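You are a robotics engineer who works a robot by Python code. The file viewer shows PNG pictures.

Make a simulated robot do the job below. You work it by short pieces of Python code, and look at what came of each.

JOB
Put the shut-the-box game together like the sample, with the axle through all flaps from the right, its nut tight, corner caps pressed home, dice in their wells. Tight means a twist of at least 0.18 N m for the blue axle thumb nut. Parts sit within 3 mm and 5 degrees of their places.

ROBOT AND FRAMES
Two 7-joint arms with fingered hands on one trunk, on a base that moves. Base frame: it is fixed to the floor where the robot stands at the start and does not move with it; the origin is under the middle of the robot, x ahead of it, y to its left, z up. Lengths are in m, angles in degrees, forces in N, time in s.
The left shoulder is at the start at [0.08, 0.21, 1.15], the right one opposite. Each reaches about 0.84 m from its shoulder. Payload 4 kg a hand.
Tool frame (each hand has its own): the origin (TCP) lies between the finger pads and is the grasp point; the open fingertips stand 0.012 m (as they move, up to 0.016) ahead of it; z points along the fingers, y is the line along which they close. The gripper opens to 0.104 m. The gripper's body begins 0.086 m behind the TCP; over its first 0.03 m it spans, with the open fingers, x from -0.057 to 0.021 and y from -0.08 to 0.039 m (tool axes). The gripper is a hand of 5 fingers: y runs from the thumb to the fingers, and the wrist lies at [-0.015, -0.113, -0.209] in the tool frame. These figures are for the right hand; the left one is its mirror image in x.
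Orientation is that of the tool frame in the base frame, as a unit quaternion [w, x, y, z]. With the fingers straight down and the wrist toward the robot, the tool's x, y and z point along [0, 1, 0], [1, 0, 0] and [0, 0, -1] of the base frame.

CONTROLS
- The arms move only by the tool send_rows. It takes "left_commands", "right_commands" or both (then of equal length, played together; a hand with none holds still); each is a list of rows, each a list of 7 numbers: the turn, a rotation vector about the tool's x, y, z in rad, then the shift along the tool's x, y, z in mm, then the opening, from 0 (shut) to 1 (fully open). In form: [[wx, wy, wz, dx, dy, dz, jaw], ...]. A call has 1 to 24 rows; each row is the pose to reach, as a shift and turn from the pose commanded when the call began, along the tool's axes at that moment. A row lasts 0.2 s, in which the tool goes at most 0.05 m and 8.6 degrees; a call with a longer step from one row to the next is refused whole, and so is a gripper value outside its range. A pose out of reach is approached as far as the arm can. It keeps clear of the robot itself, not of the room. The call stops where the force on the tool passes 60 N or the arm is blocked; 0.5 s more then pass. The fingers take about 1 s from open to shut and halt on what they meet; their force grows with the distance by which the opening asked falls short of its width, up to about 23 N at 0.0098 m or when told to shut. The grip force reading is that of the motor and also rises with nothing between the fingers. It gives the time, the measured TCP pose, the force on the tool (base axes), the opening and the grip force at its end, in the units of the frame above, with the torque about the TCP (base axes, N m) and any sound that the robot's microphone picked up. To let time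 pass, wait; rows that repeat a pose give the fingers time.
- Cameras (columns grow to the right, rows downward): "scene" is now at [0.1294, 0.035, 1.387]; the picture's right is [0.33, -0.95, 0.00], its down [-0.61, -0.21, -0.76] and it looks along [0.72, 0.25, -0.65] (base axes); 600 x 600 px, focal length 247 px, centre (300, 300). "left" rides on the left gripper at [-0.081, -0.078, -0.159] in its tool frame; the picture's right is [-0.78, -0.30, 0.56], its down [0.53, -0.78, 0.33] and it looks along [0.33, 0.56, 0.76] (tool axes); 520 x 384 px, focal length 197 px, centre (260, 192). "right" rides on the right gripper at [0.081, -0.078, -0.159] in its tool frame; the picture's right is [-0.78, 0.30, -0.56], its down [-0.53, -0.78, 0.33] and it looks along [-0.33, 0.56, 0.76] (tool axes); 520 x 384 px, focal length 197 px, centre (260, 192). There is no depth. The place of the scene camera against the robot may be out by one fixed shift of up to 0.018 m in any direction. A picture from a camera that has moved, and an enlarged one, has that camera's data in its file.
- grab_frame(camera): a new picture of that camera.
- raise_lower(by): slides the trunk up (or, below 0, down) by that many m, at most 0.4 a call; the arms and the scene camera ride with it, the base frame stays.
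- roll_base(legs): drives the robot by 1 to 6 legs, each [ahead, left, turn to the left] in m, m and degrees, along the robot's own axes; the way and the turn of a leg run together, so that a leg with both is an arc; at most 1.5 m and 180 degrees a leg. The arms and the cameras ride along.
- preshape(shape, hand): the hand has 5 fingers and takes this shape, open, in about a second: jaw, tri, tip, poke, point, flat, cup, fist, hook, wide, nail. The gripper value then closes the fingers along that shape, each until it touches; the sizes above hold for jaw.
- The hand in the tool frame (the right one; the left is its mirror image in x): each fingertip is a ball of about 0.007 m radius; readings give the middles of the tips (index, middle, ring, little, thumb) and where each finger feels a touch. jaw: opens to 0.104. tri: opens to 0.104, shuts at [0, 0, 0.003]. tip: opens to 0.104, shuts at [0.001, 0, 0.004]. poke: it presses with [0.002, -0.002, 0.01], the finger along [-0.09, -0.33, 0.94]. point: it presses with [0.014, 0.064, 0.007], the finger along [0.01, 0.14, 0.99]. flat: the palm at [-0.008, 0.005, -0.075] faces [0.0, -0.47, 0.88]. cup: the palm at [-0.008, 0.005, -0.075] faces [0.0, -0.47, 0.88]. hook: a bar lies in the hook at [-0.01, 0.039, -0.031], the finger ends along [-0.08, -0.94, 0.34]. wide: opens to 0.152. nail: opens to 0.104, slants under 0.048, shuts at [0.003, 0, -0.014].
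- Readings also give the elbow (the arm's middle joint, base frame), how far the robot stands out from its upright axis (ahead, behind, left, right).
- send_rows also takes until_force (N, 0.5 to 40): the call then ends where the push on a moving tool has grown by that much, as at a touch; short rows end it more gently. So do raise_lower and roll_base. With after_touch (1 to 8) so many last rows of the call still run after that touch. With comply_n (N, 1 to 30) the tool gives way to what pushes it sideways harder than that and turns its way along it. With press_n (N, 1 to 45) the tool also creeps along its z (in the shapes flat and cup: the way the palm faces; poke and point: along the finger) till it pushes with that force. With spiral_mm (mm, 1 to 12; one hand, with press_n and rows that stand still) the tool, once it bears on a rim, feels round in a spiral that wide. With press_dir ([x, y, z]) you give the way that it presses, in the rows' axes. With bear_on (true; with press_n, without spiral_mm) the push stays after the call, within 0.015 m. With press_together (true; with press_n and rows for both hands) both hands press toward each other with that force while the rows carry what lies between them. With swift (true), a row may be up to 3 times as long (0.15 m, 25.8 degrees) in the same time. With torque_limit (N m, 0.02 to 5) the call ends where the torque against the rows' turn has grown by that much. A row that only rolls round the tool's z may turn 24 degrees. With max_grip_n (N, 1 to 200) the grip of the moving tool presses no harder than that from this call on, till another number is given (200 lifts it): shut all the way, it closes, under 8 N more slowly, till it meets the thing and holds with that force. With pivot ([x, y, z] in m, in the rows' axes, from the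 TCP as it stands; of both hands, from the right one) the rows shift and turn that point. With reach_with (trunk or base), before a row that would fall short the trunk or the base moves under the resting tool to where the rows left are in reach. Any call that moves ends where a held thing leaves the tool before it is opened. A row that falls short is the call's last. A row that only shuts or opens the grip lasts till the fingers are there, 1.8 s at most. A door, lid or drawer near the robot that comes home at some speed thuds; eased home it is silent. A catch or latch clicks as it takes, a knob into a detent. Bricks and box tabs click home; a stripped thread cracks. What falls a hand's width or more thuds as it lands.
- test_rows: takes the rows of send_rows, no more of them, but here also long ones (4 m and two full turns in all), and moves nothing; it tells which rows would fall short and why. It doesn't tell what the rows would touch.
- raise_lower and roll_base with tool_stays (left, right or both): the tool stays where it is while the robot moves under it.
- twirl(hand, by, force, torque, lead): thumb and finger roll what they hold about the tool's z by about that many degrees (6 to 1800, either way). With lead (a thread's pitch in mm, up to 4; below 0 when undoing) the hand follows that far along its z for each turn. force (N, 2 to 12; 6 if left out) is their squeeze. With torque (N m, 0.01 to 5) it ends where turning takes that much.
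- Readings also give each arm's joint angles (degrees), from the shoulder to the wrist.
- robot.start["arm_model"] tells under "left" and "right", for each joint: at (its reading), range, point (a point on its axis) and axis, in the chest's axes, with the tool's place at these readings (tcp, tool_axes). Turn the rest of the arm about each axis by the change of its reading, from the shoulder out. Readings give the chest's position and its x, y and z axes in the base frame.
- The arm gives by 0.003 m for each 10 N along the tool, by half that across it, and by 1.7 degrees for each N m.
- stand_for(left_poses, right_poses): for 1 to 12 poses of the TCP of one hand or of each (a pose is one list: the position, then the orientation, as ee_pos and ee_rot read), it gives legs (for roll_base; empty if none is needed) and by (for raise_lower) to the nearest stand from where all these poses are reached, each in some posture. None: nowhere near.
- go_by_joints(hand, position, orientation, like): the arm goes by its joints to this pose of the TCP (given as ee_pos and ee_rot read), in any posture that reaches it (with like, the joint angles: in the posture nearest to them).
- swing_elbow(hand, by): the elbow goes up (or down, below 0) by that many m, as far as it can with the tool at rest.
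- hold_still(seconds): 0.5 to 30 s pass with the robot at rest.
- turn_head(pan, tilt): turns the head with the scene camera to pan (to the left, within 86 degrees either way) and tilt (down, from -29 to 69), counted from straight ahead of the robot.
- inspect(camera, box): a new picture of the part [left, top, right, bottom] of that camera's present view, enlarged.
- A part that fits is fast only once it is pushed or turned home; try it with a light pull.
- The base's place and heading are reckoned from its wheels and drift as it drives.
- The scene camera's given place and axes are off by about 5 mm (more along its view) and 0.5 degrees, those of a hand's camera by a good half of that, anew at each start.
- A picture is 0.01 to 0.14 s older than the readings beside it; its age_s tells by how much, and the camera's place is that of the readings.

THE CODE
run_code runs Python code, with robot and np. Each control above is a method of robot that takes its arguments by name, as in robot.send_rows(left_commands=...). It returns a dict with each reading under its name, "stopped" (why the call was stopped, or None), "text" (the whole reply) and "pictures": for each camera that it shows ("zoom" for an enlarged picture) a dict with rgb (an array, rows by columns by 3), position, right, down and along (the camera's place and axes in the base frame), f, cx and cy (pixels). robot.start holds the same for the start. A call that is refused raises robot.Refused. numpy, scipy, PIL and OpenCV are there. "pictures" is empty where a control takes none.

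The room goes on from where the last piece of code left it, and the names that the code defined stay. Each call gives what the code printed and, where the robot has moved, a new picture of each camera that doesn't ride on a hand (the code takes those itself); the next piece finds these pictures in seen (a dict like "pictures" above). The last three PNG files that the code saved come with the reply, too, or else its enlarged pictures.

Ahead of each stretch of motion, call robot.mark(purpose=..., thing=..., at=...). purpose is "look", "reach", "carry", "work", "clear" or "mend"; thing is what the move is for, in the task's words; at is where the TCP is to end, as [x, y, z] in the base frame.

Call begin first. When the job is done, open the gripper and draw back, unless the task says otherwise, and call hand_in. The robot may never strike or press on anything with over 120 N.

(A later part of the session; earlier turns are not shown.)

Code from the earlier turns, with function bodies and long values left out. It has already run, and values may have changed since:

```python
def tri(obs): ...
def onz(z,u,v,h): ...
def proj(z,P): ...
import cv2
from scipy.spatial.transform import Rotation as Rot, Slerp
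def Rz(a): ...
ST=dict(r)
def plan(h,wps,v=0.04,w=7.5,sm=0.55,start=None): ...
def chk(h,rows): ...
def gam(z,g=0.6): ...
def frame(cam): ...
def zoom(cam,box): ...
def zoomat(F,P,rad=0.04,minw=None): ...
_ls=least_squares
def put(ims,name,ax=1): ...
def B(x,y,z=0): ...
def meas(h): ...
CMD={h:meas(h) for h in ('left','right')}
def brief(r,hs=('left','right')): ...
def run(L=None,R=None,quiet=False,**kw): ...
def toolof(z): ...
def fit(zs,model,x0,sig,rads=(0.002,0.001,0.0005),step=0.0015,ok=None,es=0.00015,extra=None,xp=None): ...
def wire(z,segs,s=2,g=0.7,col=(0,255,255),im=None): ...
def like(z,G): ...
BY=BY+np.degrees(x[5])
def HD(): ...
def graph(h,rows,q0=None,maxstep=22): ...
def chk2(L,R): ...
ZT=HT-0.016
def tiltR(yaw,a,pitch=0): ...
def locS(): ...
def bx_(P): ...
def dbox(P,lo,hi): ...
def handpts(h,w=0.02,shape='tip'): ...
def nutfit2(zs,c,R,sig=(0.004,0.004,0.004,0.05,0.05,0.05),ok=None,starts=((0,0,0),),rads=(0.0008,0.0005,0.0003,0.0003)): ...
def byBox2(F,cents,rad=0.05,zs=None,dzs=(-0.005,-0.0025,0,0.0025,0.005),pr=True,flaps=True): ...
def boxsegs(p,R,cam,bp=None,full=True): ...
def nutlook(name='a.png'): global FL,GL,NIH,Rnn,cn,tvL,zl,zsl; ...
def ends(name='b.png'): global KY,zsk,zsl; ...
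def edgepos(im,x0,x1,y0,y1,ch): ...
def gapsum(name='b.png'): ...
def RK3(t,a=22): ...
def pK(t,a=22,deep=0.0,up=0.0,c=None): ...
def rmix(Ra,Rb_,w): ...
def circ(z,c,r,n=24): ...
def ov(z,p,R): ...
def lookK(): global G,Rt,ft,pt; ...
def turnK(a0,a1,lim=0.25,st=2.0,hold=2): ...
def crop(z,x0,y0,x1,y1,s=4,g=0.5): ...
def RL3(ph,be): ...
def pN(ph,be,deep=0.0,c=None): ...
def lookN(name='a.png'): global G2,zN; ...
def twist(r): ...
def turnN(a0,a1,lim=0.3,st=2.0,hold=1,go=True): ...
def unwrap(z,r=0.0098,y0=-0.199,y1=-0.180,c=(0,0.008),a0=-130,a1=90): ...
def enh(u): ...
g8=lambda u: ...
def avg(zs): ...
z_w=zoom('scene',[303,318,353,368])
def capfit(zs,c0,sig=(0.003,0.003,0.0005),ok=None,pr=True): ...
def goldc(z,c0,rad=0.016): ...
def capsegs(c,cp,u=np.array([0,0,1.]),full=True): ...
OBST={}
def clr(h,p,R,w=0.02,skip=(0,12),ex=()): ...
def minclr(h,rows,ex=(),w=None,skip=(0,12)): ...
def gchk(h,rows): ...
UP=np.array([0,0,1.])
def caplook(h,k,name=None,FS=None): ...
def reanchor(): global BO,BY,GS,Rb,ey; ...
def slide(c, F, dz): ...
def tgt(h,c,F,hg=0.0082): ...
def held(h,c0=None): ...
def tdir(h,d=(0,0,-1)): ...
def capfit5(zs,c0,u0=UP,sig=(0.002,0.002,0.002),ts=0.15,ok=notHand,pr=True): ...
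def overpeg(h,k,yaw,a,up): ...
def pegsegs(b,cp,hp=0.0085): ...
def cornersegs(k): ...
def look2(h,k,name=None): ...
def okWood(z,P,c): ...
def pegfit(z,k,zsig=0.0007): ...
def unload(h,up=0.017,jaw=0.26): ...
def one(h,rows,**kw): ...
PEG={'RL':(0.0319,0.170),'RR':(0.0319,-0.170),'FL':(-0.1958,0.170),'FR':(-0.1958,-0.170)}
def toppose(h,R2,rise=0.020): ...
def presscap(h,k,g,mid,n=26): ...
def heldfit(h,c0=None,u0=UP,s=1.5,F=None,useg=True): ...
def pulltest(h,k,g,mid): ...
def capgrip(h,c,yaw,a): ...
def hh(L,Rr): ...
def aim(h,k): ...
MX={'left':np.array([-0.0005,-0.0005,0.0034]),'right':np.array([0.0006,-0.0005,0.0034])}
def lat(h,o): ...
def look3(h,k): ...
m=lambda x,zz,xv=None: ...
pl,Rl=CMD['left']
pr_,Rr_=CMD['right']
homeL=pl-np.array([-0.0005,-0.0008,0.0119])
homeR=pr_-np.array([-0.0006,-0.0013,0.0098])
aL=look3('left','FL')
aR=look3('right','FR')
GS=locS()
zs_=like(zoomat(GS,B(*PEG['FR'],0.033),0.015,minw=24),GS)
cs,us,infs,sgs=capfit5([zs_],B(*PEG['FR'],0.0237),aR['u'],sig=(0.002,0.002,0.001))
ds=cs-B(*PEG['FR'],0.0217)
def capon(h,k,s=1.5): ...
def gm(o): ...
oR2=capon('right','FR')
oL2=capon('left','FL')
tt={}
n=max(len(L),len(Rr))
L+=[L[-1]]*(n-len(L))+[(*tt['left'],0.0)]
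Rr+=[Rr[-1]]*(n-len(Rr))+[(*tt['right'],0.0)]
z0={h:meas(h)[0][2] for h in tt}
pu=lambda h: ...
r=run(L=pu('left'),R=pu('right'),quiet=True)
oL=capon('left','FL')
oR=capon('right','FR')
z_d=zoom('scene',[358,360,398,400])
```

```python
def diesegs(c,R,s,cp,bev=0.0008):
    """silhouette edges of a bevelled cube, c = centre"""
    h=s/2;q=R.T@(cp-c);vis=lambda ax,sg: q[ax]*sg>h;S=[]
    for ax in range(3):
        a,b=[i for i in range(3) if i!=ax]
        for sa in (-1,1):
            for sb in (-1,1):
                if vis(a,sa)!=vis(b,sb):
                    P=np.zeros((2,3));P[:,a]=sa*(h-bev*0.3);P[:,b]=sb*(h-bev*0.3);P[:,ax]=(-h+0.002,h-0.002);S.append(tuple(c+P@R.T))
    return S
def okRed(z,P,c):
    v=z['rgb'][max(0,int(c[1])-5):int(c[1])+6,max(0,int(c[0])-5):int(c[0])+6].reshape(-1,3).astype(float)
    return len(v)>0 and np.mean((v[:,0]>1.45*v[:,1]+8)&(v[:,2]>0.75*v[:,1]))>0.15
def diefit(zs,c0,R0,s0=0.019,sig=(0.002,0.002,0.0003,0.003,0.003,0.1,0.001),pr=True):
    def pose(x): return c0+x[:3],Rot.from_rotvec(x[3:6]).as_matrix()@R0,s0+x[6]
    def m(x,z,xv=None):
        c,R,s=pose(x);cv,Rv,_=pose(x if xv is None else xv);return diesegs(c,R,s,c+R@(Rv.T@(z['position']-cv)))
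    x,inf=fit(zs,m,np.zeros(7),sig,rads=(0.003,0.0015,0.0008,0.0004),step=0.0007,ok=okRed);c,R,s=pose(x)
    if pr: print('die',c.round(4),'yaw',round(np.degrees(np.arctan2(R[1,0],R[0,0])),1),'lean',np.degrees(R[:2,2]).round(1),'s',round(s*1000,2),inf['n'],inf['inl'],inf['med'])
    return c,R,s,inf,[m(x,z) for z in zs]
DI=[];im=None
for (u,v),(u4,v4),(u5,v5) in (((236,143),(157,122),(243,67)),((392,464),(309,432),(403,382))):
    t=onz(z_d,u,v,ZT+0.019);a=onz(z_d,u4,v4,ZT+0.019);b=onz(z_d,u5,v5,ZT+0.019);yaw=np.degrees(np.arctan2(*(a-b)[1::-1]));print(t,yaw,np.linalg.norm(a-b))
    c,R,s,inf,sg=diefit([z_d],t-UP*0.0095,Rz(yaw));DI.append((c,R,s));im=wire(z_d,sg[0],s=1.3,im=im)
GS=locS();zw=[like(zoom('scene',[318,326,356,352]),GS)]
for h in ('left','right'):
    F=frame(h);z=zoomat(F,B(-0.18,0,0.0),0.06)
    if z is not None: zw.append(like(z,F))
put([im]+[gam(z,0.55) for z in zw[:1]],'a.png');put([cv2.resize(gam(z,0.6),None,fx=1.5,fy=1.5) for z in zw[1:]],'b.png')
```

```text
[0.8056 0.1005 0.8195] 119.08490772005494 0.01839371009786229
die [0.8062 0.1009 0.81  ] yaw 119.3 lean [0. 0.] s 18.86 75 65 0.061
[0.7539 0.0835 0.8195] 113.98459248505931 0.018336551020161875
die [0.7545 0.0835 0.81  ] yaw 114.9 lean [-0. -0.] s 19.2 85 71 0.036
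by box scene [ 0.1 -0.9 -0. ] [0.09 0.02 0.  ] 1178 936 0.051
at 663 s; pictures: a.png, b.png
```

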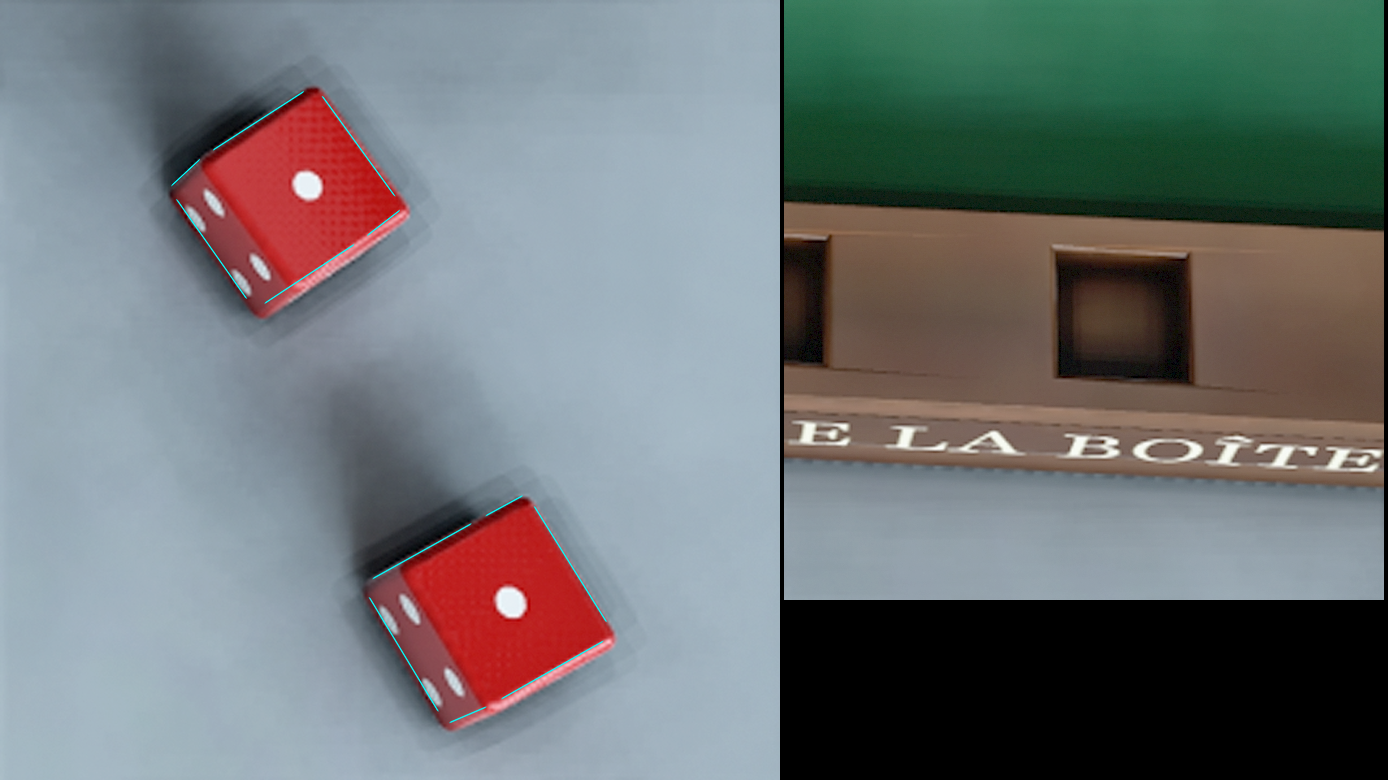

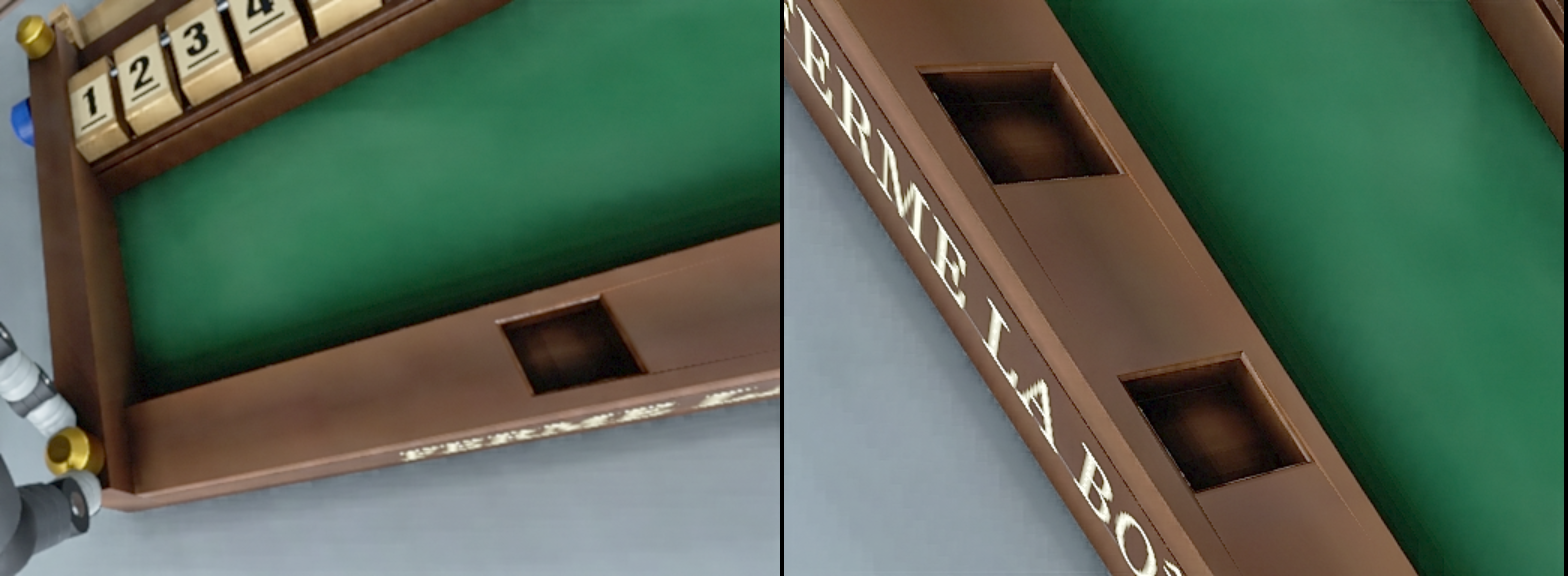

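```python
S_,L_,R_=zw
rr=lambda u,v:(R_,(u-784)/1.5,v/1.5);ll=lambda u,v:(L_,u/1.5,v/1.5);ss=lambda u,v:(S_,u,v)
for nm,obs in (('R rl',[ss(268,245),rr(1243,351)]),('R rr',[ss(405,253),rr(1312,462)]),('R fr',[ss(410,385),rr(1197,493)]),('R fl',[ss(271,378),rr(1118,377)]),
  ('L rr',[ss(46,235),rr(1124,175),ll(603,295)]),('L fr',[ss(46,367),rr(996,184),ll(648,373)]),('L rl',[rr(1057,62),ll(496,322)]),('L fl',[rr(917,66),ll(535,395)])):
    x,e=tri(obs);print(nm,(bx_(x)*1000).round(1),e)
im=None;DI2=[]
for c,R,s in DI:
    c,R,s,inf,sg=diefit([z_d],np.r_[c[:2]-[0.0005,-0.0002],ZT+0.01],R,0.0202,sig=(0.002,0.002,0.0002,0.002,0.002,0.1,0.0003));DI2.append((c,R,s));im=wire(z_d,sg[0],s=1.3,im=im)
put([im],'a.png')
```

```text
R rl [-179.4  -18.2    6.9] [0.2, 0.2]
R rr [-179.7  -40.9    6.7] [0.1, 0.1]
R fr [-202.1  -41.     7. ] [0.5, 0.5]
R fl [-202.2  -18.3    6.7] [0.3, 0.3]
L rr [-179.    18.6    6.3] [0.5, 0.6, 1.1]
L fr [-201.2   18.7    6.4] [1.1, 0.2, 1.1]
L rl [-178.1   41.5    6.5] [0.6, 0.6]
L fl [-200.7   41.1    6.9] [0.9, 0.9]
die [0.8058 0.1013 0.8105] yaw 121.6 lean [-0.  0.] s 19.46 67 66 0.063
die [0.7538 0.0837 0.8105] yaw 116.1 lean [-0.1  0. ] s 19.77 72 71 0.053
at 663 s; pictures: a.png
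```

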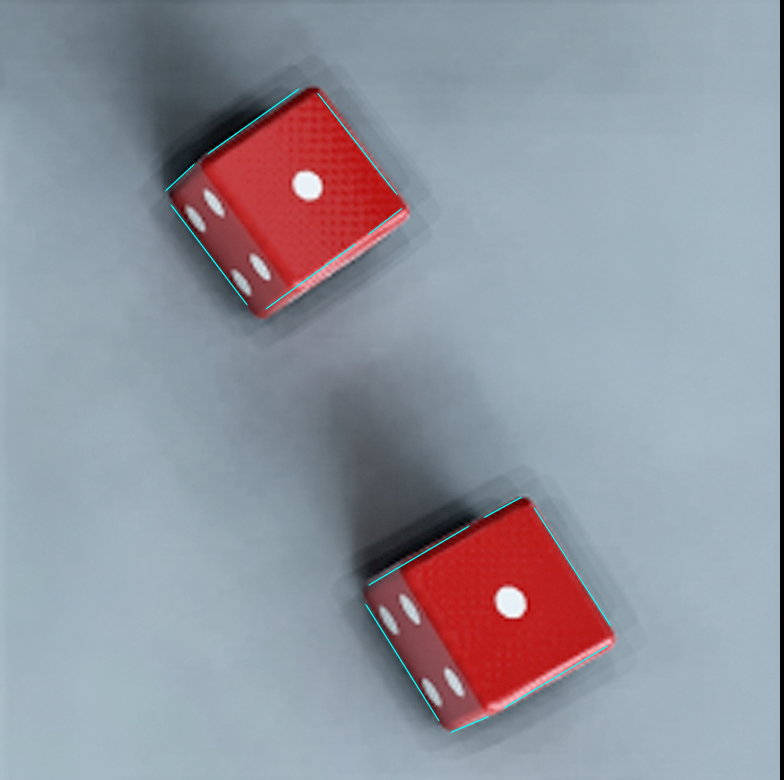

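```python
WX,WY,WZ=-0.1907,0.0297,0.0067
DC=[np.array([0.8053,0.1010,ZT+0.01]),np.array([0.7537,0.0837,ZT+0.01])];DY=[120.3,115.5]
WELL={'L':B(WX,WY,WZ),'R':B(WX,-WY,WZ)}
def dieplan(h,order,off,a=0,dirn=1):
    """order: [(die,well)], off: pick yaw = DY+off"""
    p,R=CMD[h];y0=np.degrees(np.arctan2(R[1,1],R[0,1]));segs=[];cur_=(p+UP*0.03,R,0.3);yl=y0
    def sweep(P0,y0,P1,y1,zt):
        n=max(3,int(abs(y1-y0)/15)+1,int(np.linalg.norm(P1-P0)/0.04)+1)
        return [(np.r_[(P0+(P1-P0)*t)[:2],zt],tiltR(y0+(y1-y0)*t,a,0),0.3) for t in np.linspace(0,1,n+1)[1:]]
    rows=[cur_];P=p
    for d,w in order:
        yp=DY[d]+off;yq=yp+(BY-90-DY[d])%360-(0 if dirn>0 else 360);pk=DC[d]+UP*0.0075;pw=WELL[w]+UP*0.013
        rows+=sweep(P,yl,pk,yp,0.885)+[(pk,tiltR(yp,a,0),0.3)]+sweep(pk,yp,pw,yq,0.885)+[(pw,tiltR(yq,a,0),0.3)];P=pw;yl=yq
    return rows
for h,offs in (('left',(-270,-180,-90,-360)),('right',(-270,-180,-90,0))):
    for off in offs:
        for order in ([(0,'L')],[(1,'R')],[(0,'L'),(1,'R')]):
            rows=dieplan(h,order,off);g=graph(h,rows,np.array(ST[h+'_joint angles']),maxstep=30)
            try: c=chk(h,rows)[:110]
            except Exception as e: c=str(e)[:60]
            print(h,off,order,len(rows),None if g is None else round(g[0]),c)
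```

```text
left -270 [(0, 'L')] 24 18 every row is in reach
left -270 [(1, 'R')] 26 18 every row is in reach
left -270 [(0, 'L'), (1, 'R')] 48 17 every row is in reach
left -180 [(0, 'L')] 21 10 every row is in reach
left -180 [(1, 'R')] 23 8 every row is in reach
left -180 [(0, 'L'), (1, 'R')] 45 6 every row is in reach
left -90 [(0, 'L')] 21 None left hand would fall short: row 8, 9, 10, 11, 12, 13, 14, 15, 16, 17, 18, 19, 20, 21 (row 8: the arm would mee
left -90 [(1, 'R')] 23 None left hand would fall short: row 8, 9, 10, 11, 12, 13, 14, 15, 16, 17, 18, 19, 20, 21, 22, 23 (row 8: the arm w
left -90 [(0, 'L'), (1, 'R')] 45 None left hand would fall short: row 5, 6, 7, 8, 9, 10, 11, 12, 13, 14, 15, 16, 17, 18, 19, 20, 21, 22, 23 (row 5: 
left -360 [(0, 'L')] 30 None left hand would fall short: row 9, 10 (row 9: the arm would meet the other arm; short by 0.011 m and 9.0 degre
left -360 [(1, 'R')] 32 None left hand would fall short: row 9, 10, 11 (row 9: the arm would meet the other arm; short by 0.019 m and 14.0 
left -360 [(0, 'L'), (1, 'R')] 54 None left hand would fall short: row 6, 7, 14, 15 (row 6: the arm would meet the other arm; short by 0.011 m and 9.
right -270 [(0, 'L')] 25 8 right hand would fall short: row 10, 11, 12, 13 (row 10: the arm would meet the robot's body; short by 0.02 m 
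right -270 [(1, 'R')] 26 9 right hand would fall short: row 5, 6, 7, 8, 9, 10 (row 5: the arm would meet the robot's body; short by 0.005
right -270 [(0, 'L'), (1, 'R')] 49 8 right hand would fall short: row 7, 8, 9, 10, 11, 12, 14, 15, 16, 17 (row 7: the arm would meet the robot's bo
right -180 [(0, 'L')] 19 11 every row is in reach
right -180 [(1, 'R')] 20 8 every row is in reach
right -180 [(0, 'L'), (1, 'R')] 43 9 every row is in reach
right -90 [(0, 'L')] 16 None right hand would fall short: row 11, 12, 13, 14, 15, 16 (row 11: joint 1 at its end (1 is at the shoulder); sh
right -90 [(1, 'R')] 18 None right hand would fall short: row 14, 15, 16, 17, 18 (row 14: joint 1 at its end (1 is at the shoulder); short 
right -90 [(0, 'L'), (1, 'R')] 40 None right hand would fall short: row 6, 7, 8, 9, 10, 18, 19, 20 (row 6: joint 1 at its end (1 is at the shoulder);
right 0 [(0, 'L')] 20 None right hand would fall short: row 11, 12, 13, 14, 15, 16, 17, 18, 19, 20 (row 11: joint 1, 6 at its end (1 is a
right 0 [(1, 'R')] 21 None right hand would fall short: row 12, 13, 14, 15, 16, 17, 18, 19, 20, 21 (row 12: joint 1, 6 at its end (1 is a
right 0 [(0, 'L'), (1, 'R')] 44 None right hand would fall short: row 6, 7, 8, 9, 10, 11, 12, 13, 14, 18, 19, 20, 21, 22 (row 6: joint 1, 6 at its
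at 663 s; pictures: scene
```

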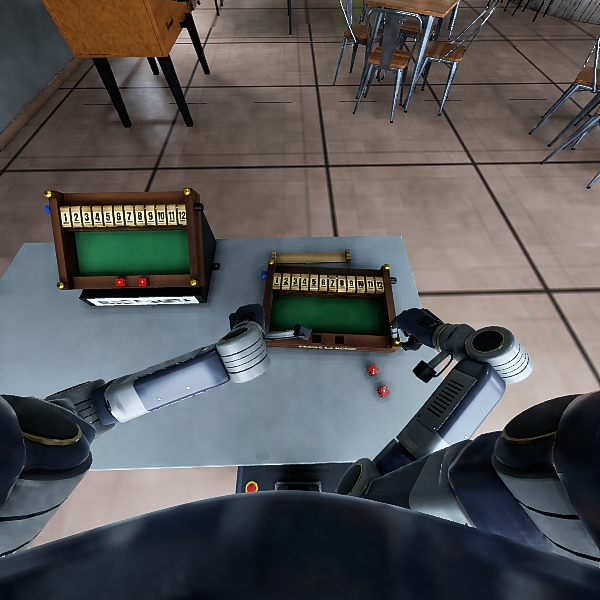

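```python
pl,Rl=CMD['left'];pr_,Rr_=CMD['right']
def diegrip(c,yaw,hg=0.0042): R=tiltR(yaw,0,0);return c+UP*hg-R@MX['left'],R
p1,R1=diegrip(DC[0],DY[0]-270)
def dcl(h,rows,c,R,s=0.02):
    out=[]
    for p,Rr__,j in rows:
        H=handpts(h,max(j*0.104,0.02));P=(p+H[:,:3]@Rr__.T-c)@R;out.append((dbox(P,(-s/2,)*3,(s/2,)*3)-H[:,3]).min())
    return round(min(out)*1000,1)
L=[(pl,Rl,0.26)]+plan('left',[(pl+UP*0.024,Rl,0.28,0.012),(np.array([0.875,0.30,0.90]),tiltR(-45,0,0),0.3),(np.array([0.83,0.16,0.89]),tiltR(-115,0,0),0.3),(p1+[0.003,0.008,0.045],tiltR(-146,0,0),0.3),(p1+UP*0.022,R1,0.29,0.015)],v=0.03,w=8,start=(pl,Rl,0.26))
Rrest=tiltR(25,15,10)
Rr=[(pr_,Rr_,0.26)]+plan('right',[(pr_+UP*0.024,Rr_,0.3,0.012),(np.array([0.87,-0.05,0.92]),rmix(Rr_,Rrest,0.5),0.45),(np.array([0.87,-0.19,0.95]),Rrest,0.6)],v=0.025,start=(pr_,Rr_,0.26))
print(len(L),len(Rr),minclr('left',L[3:]),minclr('right',Rr[3:]),chk2(L,Rr)[0],gchk('left',L),gchk('right',Rr));print(hh(L,Rr))
print(clr('left',p1,R1,0.029),dcl('left',[(p1,R1,0.28)],DC[1],Rz(DY[1])))
```

```text
26 14 {'box': (18, 21)} {} every row is in reach (19, [-20, 53, -74, 59, 87, -74, -80]) None
[160. 160. 161. 173. 198. 227. 258. 291. 324. 350. 360. 369. 374. 367. 352. 338. 326. 311. 290. 274. 259. 247. 236. 229. 227. 226.]
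{'table': 18, 'box': 13, 'FR': 26} 3.0
at 663 s; pictures: scene
```

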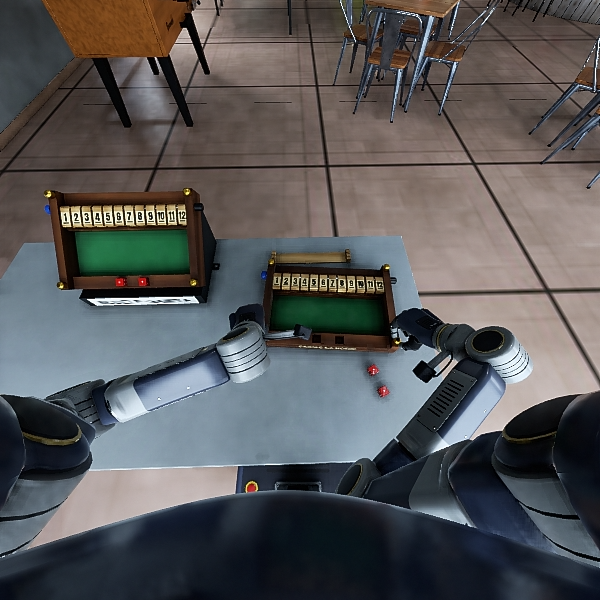

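```python
for pe,Re in (((0.87,-0.17,0.93),Rr_),((0.88,-0.17,0.92),tiltR(15,10,10)),((0.90,-0.18,0.93),tiltR(10,0,15)),((0.90,-0.18,0.93),tiltR(10,0,0))):
    pe=np.array(pe);Rr=[(pr_,Rr_,0.26)]+plan('right',[(pr_+UP*0.024,Rr_,0.3,0.012),(np.array([0.875,-0.05,0.91]),rmix(Rr_,Re,0.5),0.45),(pe,Re,0.6)],v=0.025,start=(pr_,Rr_,0.26))
    print(pe,chk('right',Rr)[:100],gchk('right',Rr))
```

```text
[ 0.87 -0.17  0.93] every row is in reach (22, [-69, -42, 111, 96, 72, -88, -54])
[ 0.88 -0.17  0.92] every row is in reach (22, [-65, -41, 108, 90, 83, -81, -52])
[ 0.9  -0.18  0.93] every row is in reach (22, [-57, -41, 99, 98, 80, -65, -51])
[ 0.9  -0.18  0.93] every row is in reach (22, [-71, -43, 108, 98, 65, -79, -37])
at 663 s; pictures: scene
```

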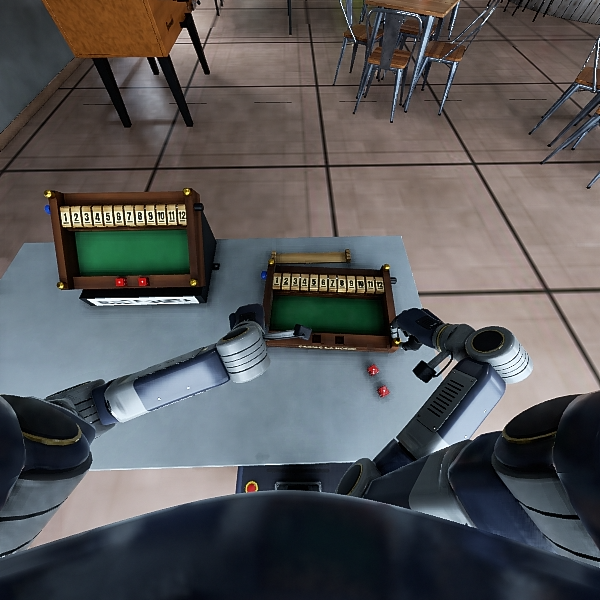

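```python
pe=np.array([0.90,-0.18,0.93]);Re=tiltR(10,0,15)
Rr=[(pr_,Rr_,0.26)]+plan('right',[(pr_+UP*0.024,Rr_,0.3,0.012),(np.array([0.875,-0.05,0.91]),rmix(Rr_,Re,0.5),0.45),(pe,Re,0.6)],v=0.025,start=(pr_,Rr_,0.26))
print(chk2(L,Rr)[0],hh(L,Rr).min())
robot.mark(purpose='clear',thing='front corner caps',at=[float(x) for x in L[3][0]])
r=run(L=L[:3],R=Rr[:3],quiet=True,max_grip_n=6) if False else run(L=L[:1],R=Rr[:1],quiet=True,max_grip_n=6)
robot.mark(purpose='reach',thing='die',at=[float(x) for x in p1])
r=run(L=L[1:],R=Rr[1:],quiet=True);brief(r);print(r['left_fingertips'],r['left_elbow'],r['right_elbow'])
def dielook(h,c0,R0,sig=(0.002,0.002,0.001,0.003,0.003,0.06,0.00005),s=1.5,F=None):
    F=frame(h) if F is None else F;pt,Rt=toolof(F);ft=np.array(ST[h+'_fingertips']);z=like(zoomat(F,c0,0.028),F)
    res=[diefit([z],c0+np.array(d),R0,0.020,sig=sig,pr=False) for d in ((0,0,0),(0.0015,0,0),(-0.0015,0,0),(0,0.0015,0),(0,-0.0015,0))]
    c,R,_,inf,sg=max(res,key=lambda t:t[3]['inl']);yaw=np.degrees(np.arctan2(R[1,0],R[0,0]))
    print('die',c.round(4),'yaw',round(yaw,1),'lean',np.degrees(R[:2,2]).round(1),inf['n'],inf['inl'],inf['med'],'in tool',(Rt.T@(c-pt)*1000).round(1))
    return dict(c=c,R=R,yaw=yaw,F=F,pt=pt,Rt=Rt,im=wire(z,sg[0]+circ(z,pt+Rt@ft[0],0.007)+circ(z,pt+Rt@ft[4],0.007),s=s))
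o=dielook('left',DC[0],Rz(DY[0]));put([o['im']],'a.png');print(o['pt'],meas('left')[0])
```

```text
every row is in reach 160.0
left p [0.8054 0.101  0.8406] err [0.3 0.7 0.5] [-0.06 -0.1   0.11] F [0.6, 0.0, 0.5] T [-0.01, -0.04, -0.01] w 0.0304 g 0.1 q [-18  62 -90  61 102 -65 -80]
right p [ 0.9044 -0.18    0.9304] err [4.4 0.  0.4] [-0.14  0.22  0.21] F [0.4, -0.7, -0.1] T [-0.04, 0.0, -0.01] w 0.0614 g 0.0 q [ 75  17  -8  98  53 -96 -63]
   None ['clock: 672.1', "left joints allow a turn about the tool's z of: [100.0, -150.0]", "right joints allow a turn about the tool's z of: [140.0, -150.0]"]
[[0.001, 0.0219, 0.0041], [0.0079, -0.003, -0.0475], [0.0254, -0.0072, -0.0555], [0.0366, -0.0088, -0.062], [0.0004, -0.0235, 0.0042]] [0.8924, 0.4393, 1.1129] [0.6402, 0.0197, 0.9596]
die [0.8048 0.1022 0.8095] yaw 120.9 lean [-0.  0.] 57 55 0.062 in tool [-1.9  0.8 31.3]
[0.8065 0.101  0.8408] [0.8054 0.101  0.8406]
at 672 s; pictures: scene, a.png
```

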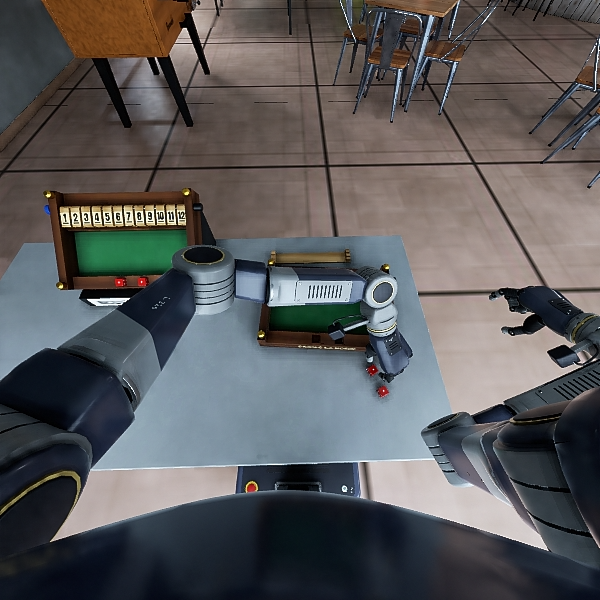

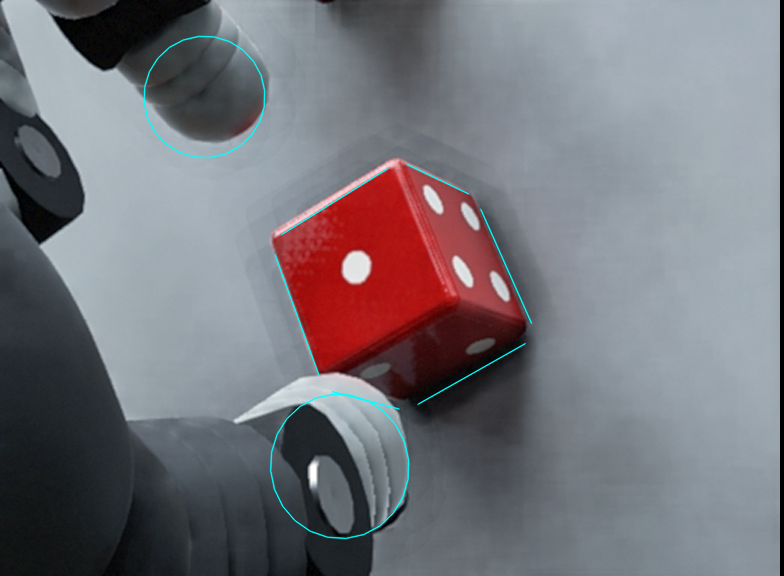

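```python
def redz(z):
    im=cv2.GaussianBlur(z['rgb'].astype(np.float32),(0,0),0.7);r,g,b=im[...,0],im[...,1],im[...,2]
    a=(r-g)/(r+g+12);v=np.clip(a/0.22,0,1)*np.clip((b-0.70*g+2.5)/(0.12*g+2.5),0,1)
    m=(v>0.5).astype(np.uint8);cs,_=cv2.findContours(m,cv2.RETR_EXTERNAL,cv2.CHAIN_APPROX_SIMPLE);fill=np.zeros_like(m);cv2.drawContours(fill,cs,-1,1,-1)
    v=np.maximum(v,cv2.erode(fill,np.ones((5,5),np.uint8)))
    y={k:w for k,w in z.items() if k not in('_f','_s')};y['rgb']=(np.stack([v*200+30,30+0*v,30+0*v],-1)).astype(np.uint8);return y
def dielook(h,c0,R0,sig=(0.002,0.002,0.001,0.003,0.003,0.06,0.00005),s=1.5,F=None):
    F=frame(h) if F is None else F;pt,Rt=toolof(F);ft=np.array(ST[h+'_fingertips']);z=like(zoomat(F,c0,0.028),F);y=redz(z)
    res=[diefit([y],c0+np.array(d),R0,0.020,sig=sig,pr=False) for d in ((0,0,0),(0.0015,0,0),(-0.0015,0,0),(0,0.0015,0),(0,-0.0015,0))]
    c,R,_,inf,sg=max(res,key=lambda t:t[3]['inl']);yaw=np.degrees(np.arctan2(R[1,0],R[0,0]))
    print('die',c.round(4),'yaw',round(yaw,1),'lean',np.degrees(R[:2,2]).round(1),inf['n'],inf['inl'],inf['med'],'in tool',(Rt.T@(c-pt)*1000).round(1))
    return dict(c=c,R=R,yaw=yaw,F=F,pt=pt,Rt=Rt,y=y,im=wire(z,sg[0]+circ(z,pt+Rt@ft[0],0.007)+circ(z,pt+Rt@ft[4],0.007),s=s))
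o=dielook('left',DC[0],Rz(DY[0]));put([o['im'],o['y']['rgb']],'a.png')
y=redz(z_d)
for c,R,s in DI2: diefit([y],c,R,0.020,sig=(0.002,0.002,0.0002,0.002,0.002,0.1,0.001))
```

```text
die [0.8041 0.1017 0.8098] yaw 120.1 lean [-0. -0.] 99 99 0.045 in tool [-1.9  1.6 31. ]
die [0.8053 0.1006 0.8105] yaw 119.6 lean [0.  0.1] s 20.1 101 88 0.052
die [0.7538 0.0837 0.8105] yaw 115.9 lean [-0.1  0. ] s 20.07 95 85 0.051
at 672 s; pictures: a.png
```

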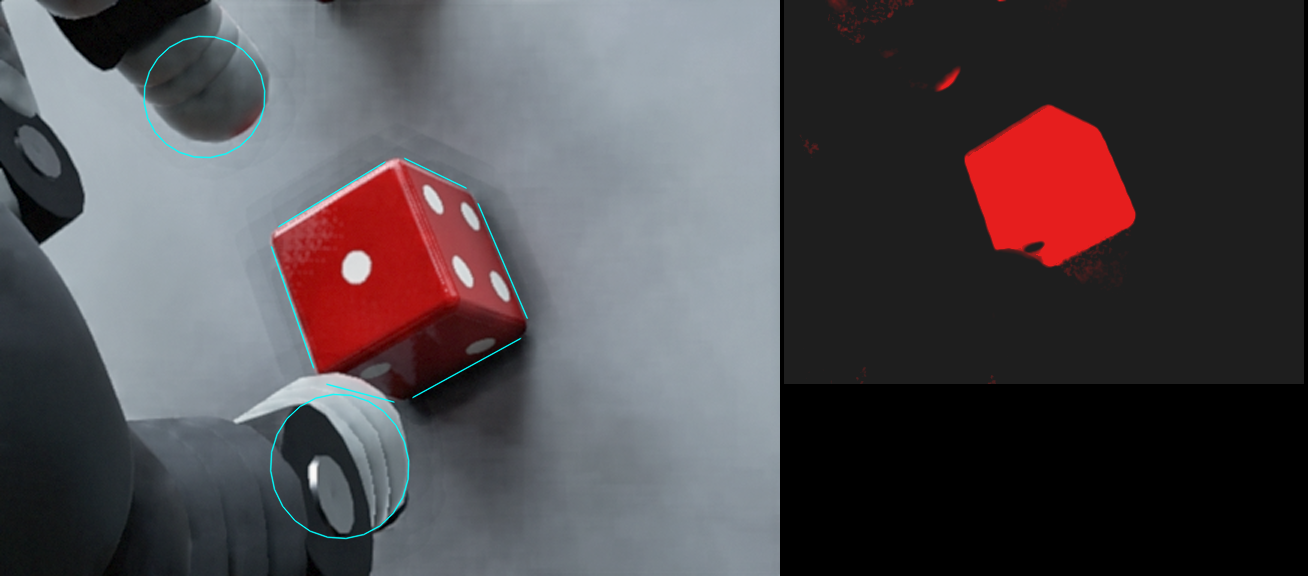

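```python
def pickdie(o,back=0.0007):
    p,R=CMD['left'];c=slide(o['c'],o['F'],(ZT+0.01-o['c'][2])*0.8);t=p+(c+UP*0.0042-(o['pt']+o['Rt']@MX['left']))-R[:,1]*back
    R2=tiltR(o['yaw']-270,0,0)
    r=run(L=plan('left',[(t+UP*0.010,R2,0.265),(t,R2,0.265,0.005)],v=0.008)+[(t,R2,0.0)],max_grip_n=7,quiet=True);brief(r,('left',));print(r['left_fingertips'])
    o=dielook('left',c,o['R']);return o
o=pickdie(o);put([o['im']],'a.png')
def carrydie(o,w,up=0.012):
    p,R=CMD['left'];HD=(o['Rt'].T@(o['c']-o['pt']),o['Rt'].T@Rz(o['yaw']))
    Rq=Rz(BY-90)@HD[1].T;pq=WELL[w]+UP*(0.01+up)-Rq@HD[0]
    y0=np.degrees(np.arctan2(R[1,1],R[0,1]));y1=np.degrees(np.arctan2(Rq[1,1],Rq[0,1]));print('yaw',y0,y1)
    wp=[(p+UP*0.018,R,0,0.008)]+[(np.r_[(p+(pq-p)*f)[:2],z],tiltR(y0+(y1-y0)*g,0,0),0) for f,g,z in ((0.12,0.12,0.868),(0.5,0.45,0.882),(0.9,0.8,0.880))]+[(pq,Rq,0)]
    L=plan('left',wp,v=0.03,w=8);print(len(L),minclr('left',L,skip=()),chk('left',L),gchk('left',L));return L,HD
L,HDIE=carrydie(o,'L')
```

```text
left p [0.8029 0.1018 0.8183] err [-0.4  0.8  1.1] [ 0.06  0.1  -0.07] F [0.0, -0.4, 0.6] T [0.0, 0.01, 0.0] w 0.016 g 6.8 q [-19  59 -90  58 102 -64 -82]
   None ['clock: 674.6', 'left_touch: [[-0.0001, 0.0092, 0.0034], -, -, -, [-0.0003, -0.0111, 0.0036]]', "left joints allow a turn about the tool's z of: [90.0, -150.0]"]
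[[0.0003, 0.0142, 0.0042], [0.0085, -0.0039, -0.0519], [0.0251, -0.0071, -0.0597], [0.035, -0.007, -0.0658], [-0.0004, -0.0156, 0.0029]]
die [0.8037 0.101  0.8106] yaw 119.8 lean [-0.  0.] 72 72 0.04 in tool [0.8 0.2 7.6]
yaw -149.92934815129604 -3.9724286271503924
22 {'table': (11, 0), 'box': (4, 21), 'FR': (29, 0)} every row is in reach (36, [50, -18, -97, 106, -41, -78, 38])
at 675 s; pictures: scene, a.png
```

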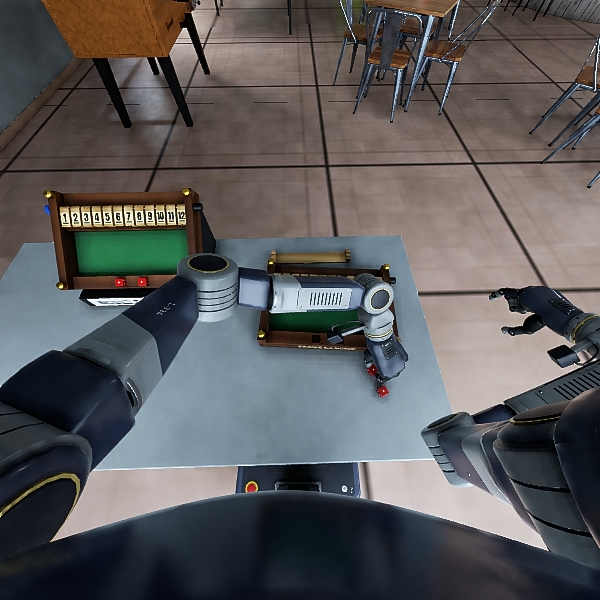

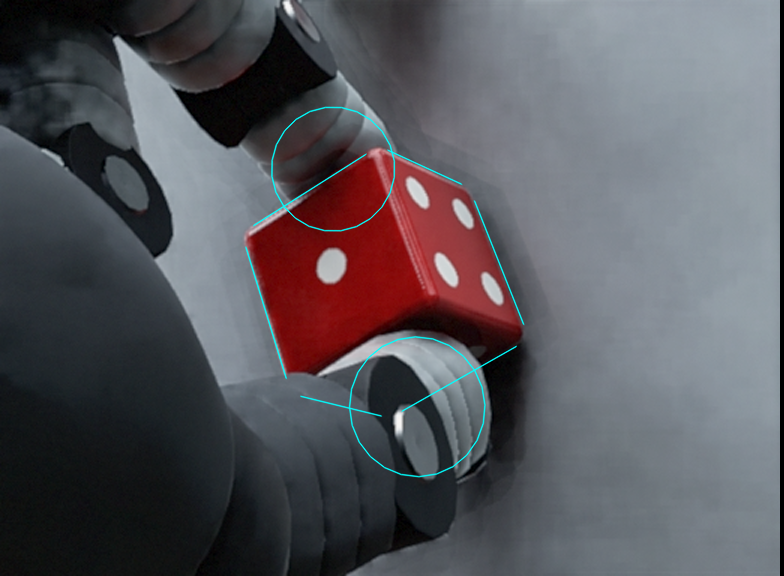

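```python
robot.mark(purpose='carry',thing='die to the left well',at=[float(x) for x in WELL['L']+UP*0.012])
r=run(L=L,quiet=True);brief(r,('left',));print(r['left_fingertips'])
def wellsegs(x=np.zeros(3),ws='LR',h=0.0113):
    S=[]
    for w in ws:
        y=WY if w=='L' else -WY;C=[B(WX+a*h,y+b*h,WZ)+x for a,b in ((1,1),(1,-1),(-1,-1),(-1,1))]
        S+=[(C[i]*0.93+C[(i+1)%4]*0.07,C[i]*0.07+C[(i+1)%4]*0.93) for i in range(4)]
    return S
def okBrown(z,P,c):
    v=z['rgb'][max(0,int(c[1])-5):int(c[1])+6,max(0,int(c[0])-5):int(c[0])+6].reshape(-1,3).astype(float)
    if len(v)==0: return False
    red=(v[:,0]>2.6*v[:,1]+10)&(v[:,2]>0.7*v[:,1]);grey=(v[:,0]<1.15*v[:,2])&(v[:,0]>35)
    return red.mean()<0.08 and grey.mean()<0.15
def welllook(w,F=None):
    F=frame('left') if F is None else F;z=like(zoomat(F,B(WX,0 if w=='L' else -0.03,WZ+0.006),0.05 if w=='L' else 0.03),F)
    x,inf=fit([z],lambda x,zz,xv=None:wellsegs(x),np.zeros(3),(0.002,0.002,0.0007),rads=(0.002,0.001,0.0005),step=0.001,ok=okBrown)
    print('well',(x*1000).round(1),inf['n'],inf['inl'],inf['med']);return WELL[w]+x,wire(z,wellsegs(x),s=1.5,g=0.6)
def heldDie(F=None):
    F=frame('left') if F is None else F;pt,Rt=toolof(F);return dielook('left',pt+Rt@HDIE[0],Rt@HDIE[1],sig=(0.001,0.001,0.001,0.05,0.05,0.05,0.00005),F=F)
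F=frame('left');o=heldDie(F);wc,iw=welllook('L',F);print('die bottom - well',((o['c']-o['R'][:,2]*0.01-wc)*1000).round(1),'yaw err',o['yaw']-(BY-90))
put([o['im'],iw],'a.png');put([gam(zoom('scene',[300,320,340,360]),0.6),o['y']['rgb']],'b.png')
```

```text
left p [0.8831 0.2425 0.8677] err [-0.6  1.2  1.1] [ 0.01  0.08 -0.08] F [0.3, 0.3, 0.1] T [0.03, 0.03, -0.01] w 0.0146 g 7.1 q [ 12  32 -94 106  -5 -98  81]
   None ['clock: 679.4', 'left_touch: [[0.0004, 0.0091, 0.004], -, -, -, [-0.0001, -0.0111, 0.0024]]', "left joints allow a turn about the tool's z of: [90.0, -30.0]"]
[[0.0003, 0.0142, 0.0042], [0.0094, -0.0034, -0.0577], [0.0255, -0.0036, -0.0661], [0.0372, -0.0049, -0.0707], [0.0014, -0.0159, 0.0026]]
die [0.8843 0.2441 0.8593] yaw -93.6 lean [ 3.1 -3.2] 64 60 0.071 in tool [1.7 0.1 8.5]
well [ 0.1 -0.   0.8] 52 46 0.059
die bottom - well [-0.3  2.5 11.6] yaw err 0.4151834596930115
at 679 s; pictures: scene, a.png, b.png
```

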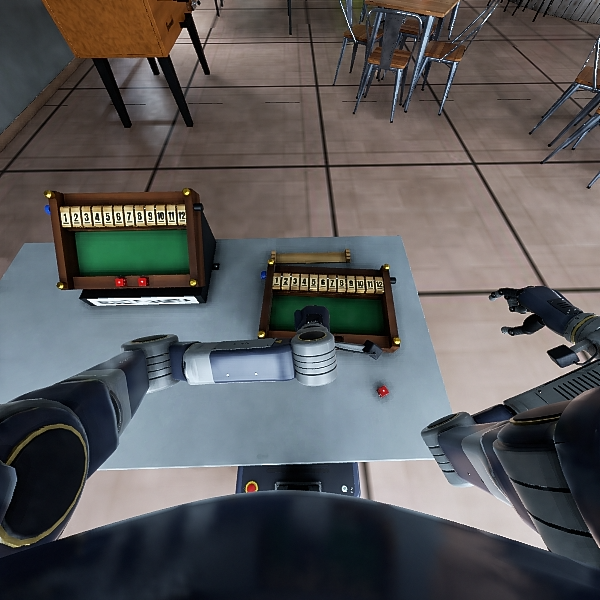

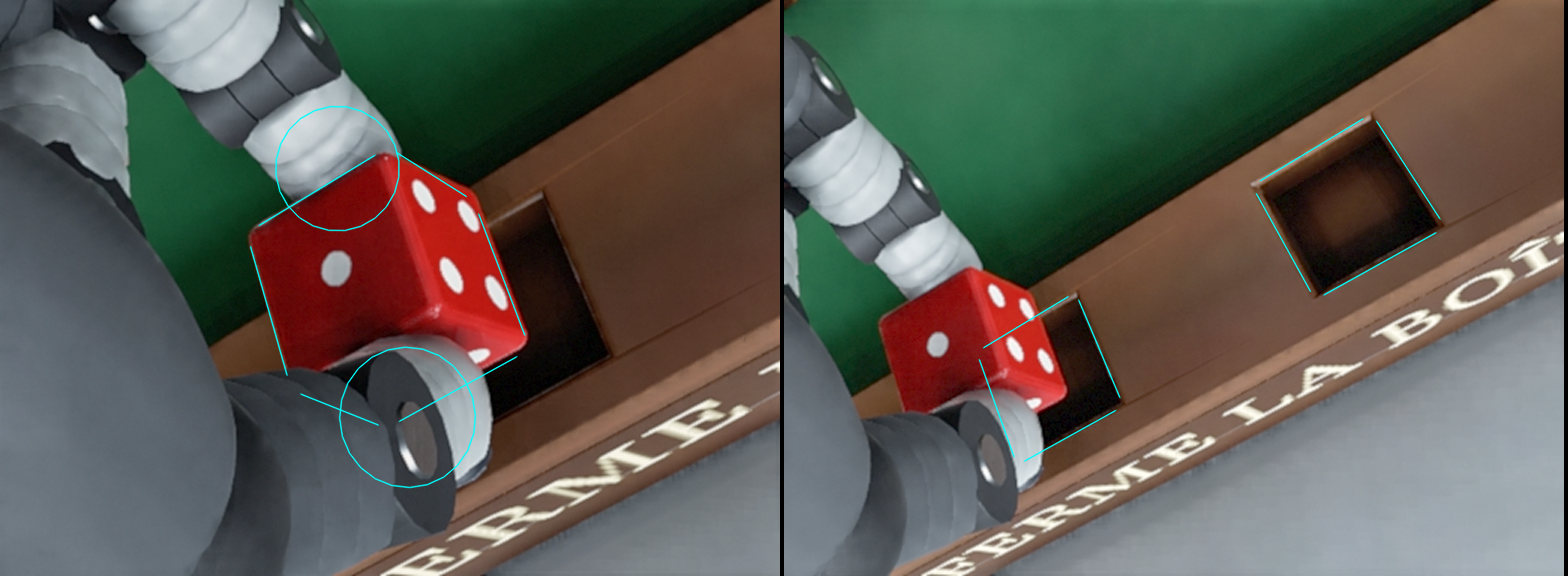

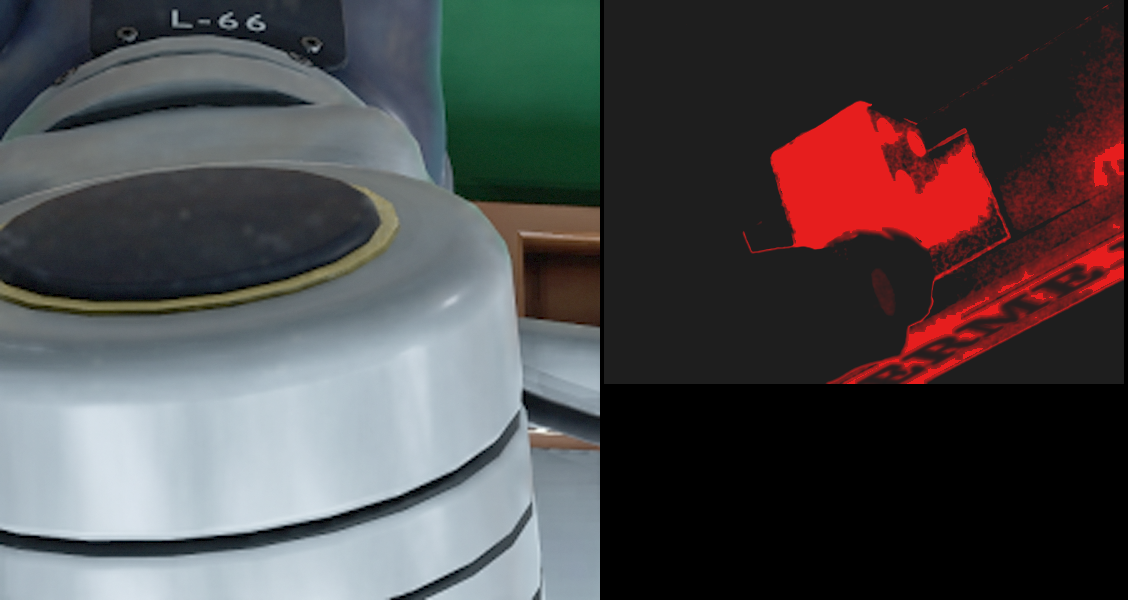

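```python
PA=[0.005]
def pips3(a=None):
    a=PA[0] if a is None else a
    return np.array([(0,0,0.01)]+[(0.01,sy*a,sz*a) for sy in (1,-1) for sz in (1,-1)])
def pipfit(z,c0,R0,sig=(0.0007,0.0007,0.0007,0.05,0.05,0.05),fa=False,c1=None):
    im=z['rgb'].astype(np.float32);mn=cv2.GaussianBlur(im.min(-1),(0,0),0.8);uv0=proj(z,(c0 if c1 is None else c1)+pips3()@R0.T);obs=[]
    for u,v in uv0:
        w=16;u0,v0=int(u)-w,int(v)-w;pt_=mn[v0:v0+2*w,u0:u0+2*w];m=(pt_>0.5*(pt_.max()+np.percentile(pt_,20))).astype(np.uint8)
        n,lab,st,cen=cv2.connectedComponentsWithStats(m);k=min(range(1,n),key=lambda k:np.hypot(*(cen[k]-w))+(100 if st[k,4]<25 else 0));obs.append(cen[k]+[u0+.5,v0+.5])
    obs=np.array(obs)
    def pose(x): return c0+x[:3],Rot.from_rotvec(x[3:6]).as_matrix()@R0
    def rs(x):
        c,R=pose(x);return np.r_[((proj(z,c+pips3(PA[0]+(x[6] if fa else 0))@R.T)-obs)/0.5).ravel(),x[:6]/np.array(sig),x[6]/0.002]
    s=_ls(rs,np.zeros(7),x_scale=list(sig)+[0.001]);c,R=pose(s.x)
    print('pips',c.round(4),'shift',(s.x[:3]*1000).round(1),'yaw',round(np.degrees(np.arctan2(R[1,0],R[0,0])),1),'lean',np.degrees(R[:2,2]).round(1),'a',round((PA[0]+s.x[6])*1000,2),'rms',round(float(np.sqrt(np.mean(s.fun[:10]**2))*0.5),2))
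    if fa: PA[0]+=s.x[6]
    return c,R
pt,Rt=toolof(F);c0=pt+Rt@HDIE[0];R0=Rt@HDIE[1];z=like(zoomat(F,c0,0.028),F)
c,R=pipfit(z,c0,R0,fa=True)
print('die bottom - well',((c-R[:,2]*0.01-wc)*1000).round(1),((c0-UP*0.01-wc)*1000).round(1))
put([wire(z,diesegs(c,R,0.02,z['position'])+wellsegs(wc-WELL['L'],'L'),s=2)],'a.png')
```

```text
pips [0.8843 0.2435 0.8603] shift [-0.   0.2  0.1] yaw -95.3 lean [ 0.3 -0.1] a 4.79 rms 0.03
die bottom - well [ 0.2  1.4 12.5] [ 0.2  1.2 12.4]
at 679 s; pictures: a.png
```

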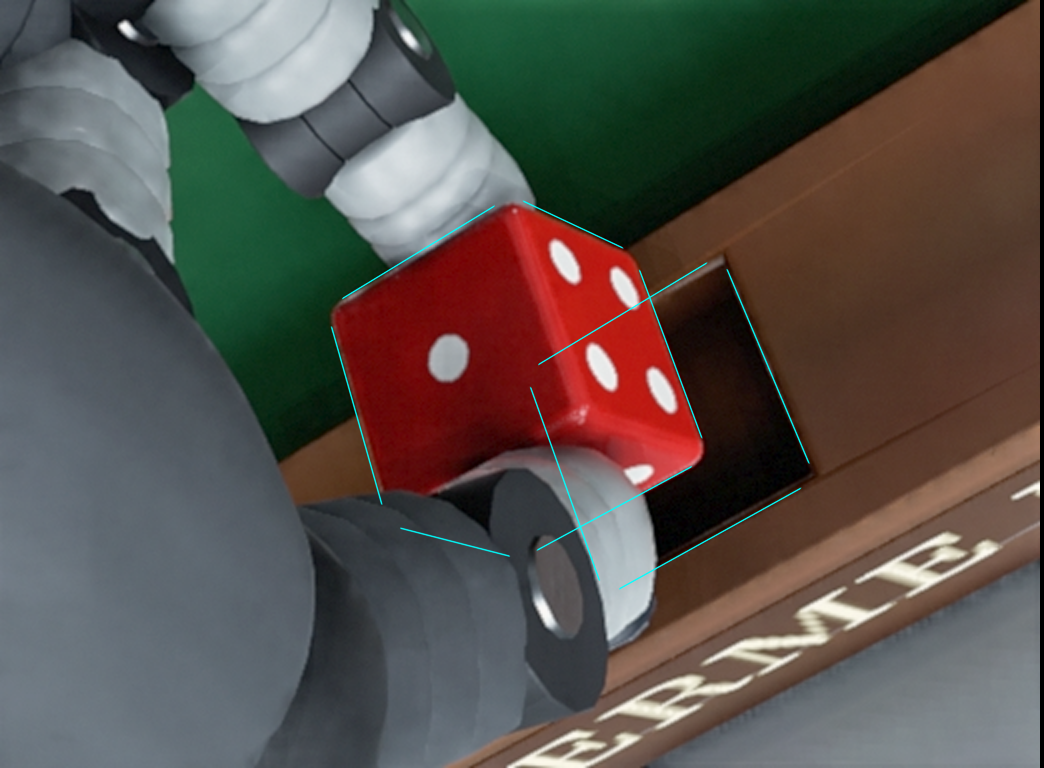

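```python
def insertdie(c,R,wc):
    p,Rc=CMD['left'];yaw=np.degrees(np.arctan2(R[1,0],R[0,0]));R2=Rz((BY-90-yaw)*0.8)@Rc;t=p+(wc-(c-R[:,2]*0.01))
    r=run(L=plan('left',[(t+UP*0.003,R2,0,0.004),(t-UP*0.0046,R2,0,0.002)]),until_force=2,quiet=True);brief(r,('left',))
    F=frame('left');pt,Rt=toolof(F);c0=pt+Rt@HDIE[0];z=like(zoomat(F,c0,0.028),F);c,R=pipfit(z,c0,Rt@HDIE[1],sig=(0.001,0.001,0.001,0.08,0.08,0.05))
    print('die bottom - well',((c-R[:,2]*0.01-wc)*1000).round(1));put([wire(z,diesegs(c,R,0.02,z['position']),s=2)],'a.png');return c,R
c,R=insertdie(c,R,wc+[0.0003,0,0])
```

```text
left p [0.8834 0.2396 0.8518] err [-0.4 -0.4  2.3] [0.26 0.16 0.1 ] F [-0.9, 0.8, -0.2] T [-0.01, 0.01, 0.01] w 0.0146 g 6.5 q [ 12  30 -95 103  -7 -96  82]
   stopped in row 8 (left hand): the force on the tool changed by as much as was asked; the commanded pose now lies on the row's line, as far along as the tool got ['clock: 681.6', 'left_touch: [[-0.0003, 0.0087, 0.0043], -, -, -, [0.0012, -0.0116, 0.0029]]', "left joints allow a turn about the tool's z of: [80.0, -30.0]", "stopped in row 8 (left hand): the force on the tool changed by as much as was asked; the commanded pose now lies on the row's line, as far along as the tool got"]
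left p [0.8834 0.2396 0.8518] err [0. 0. 0.] [0. 0. 0.] F [-0.9, 0.8, -0.2] T [-0.01, 0.01, 0.01] w 0.0146 g 6.5 q [ 12  30 -95 103  -7 -96  82]
   stopped in row 8 (left hand): the force on the tool changed by as much as was asked; the commanded pose now lies on the row's line, as far along as the tool got ['clock: 681.6', 'left_touch: [[-0.0003, 0.0087, 0.0043], -, -, -, [0.0012, -0.0116, 0.0029]]', "left joints allow a turn about the tool's z of: [80.0, -30.0]", "stopped in row 8 (left hand): the force on the tool changed by as much as was asked; the commanded pose now lies on the row's line, as far along as the tool got"]
pips [0.8831 0.2427 0.8452] shift [0.1 0.3 0.1] yaw -94.4 lean [0.5 0.2] a 4.79 rms 0.08
die bottom - well [-1.4  0.6 -2.5]
at 682 s; pictures: scene, a.png
```

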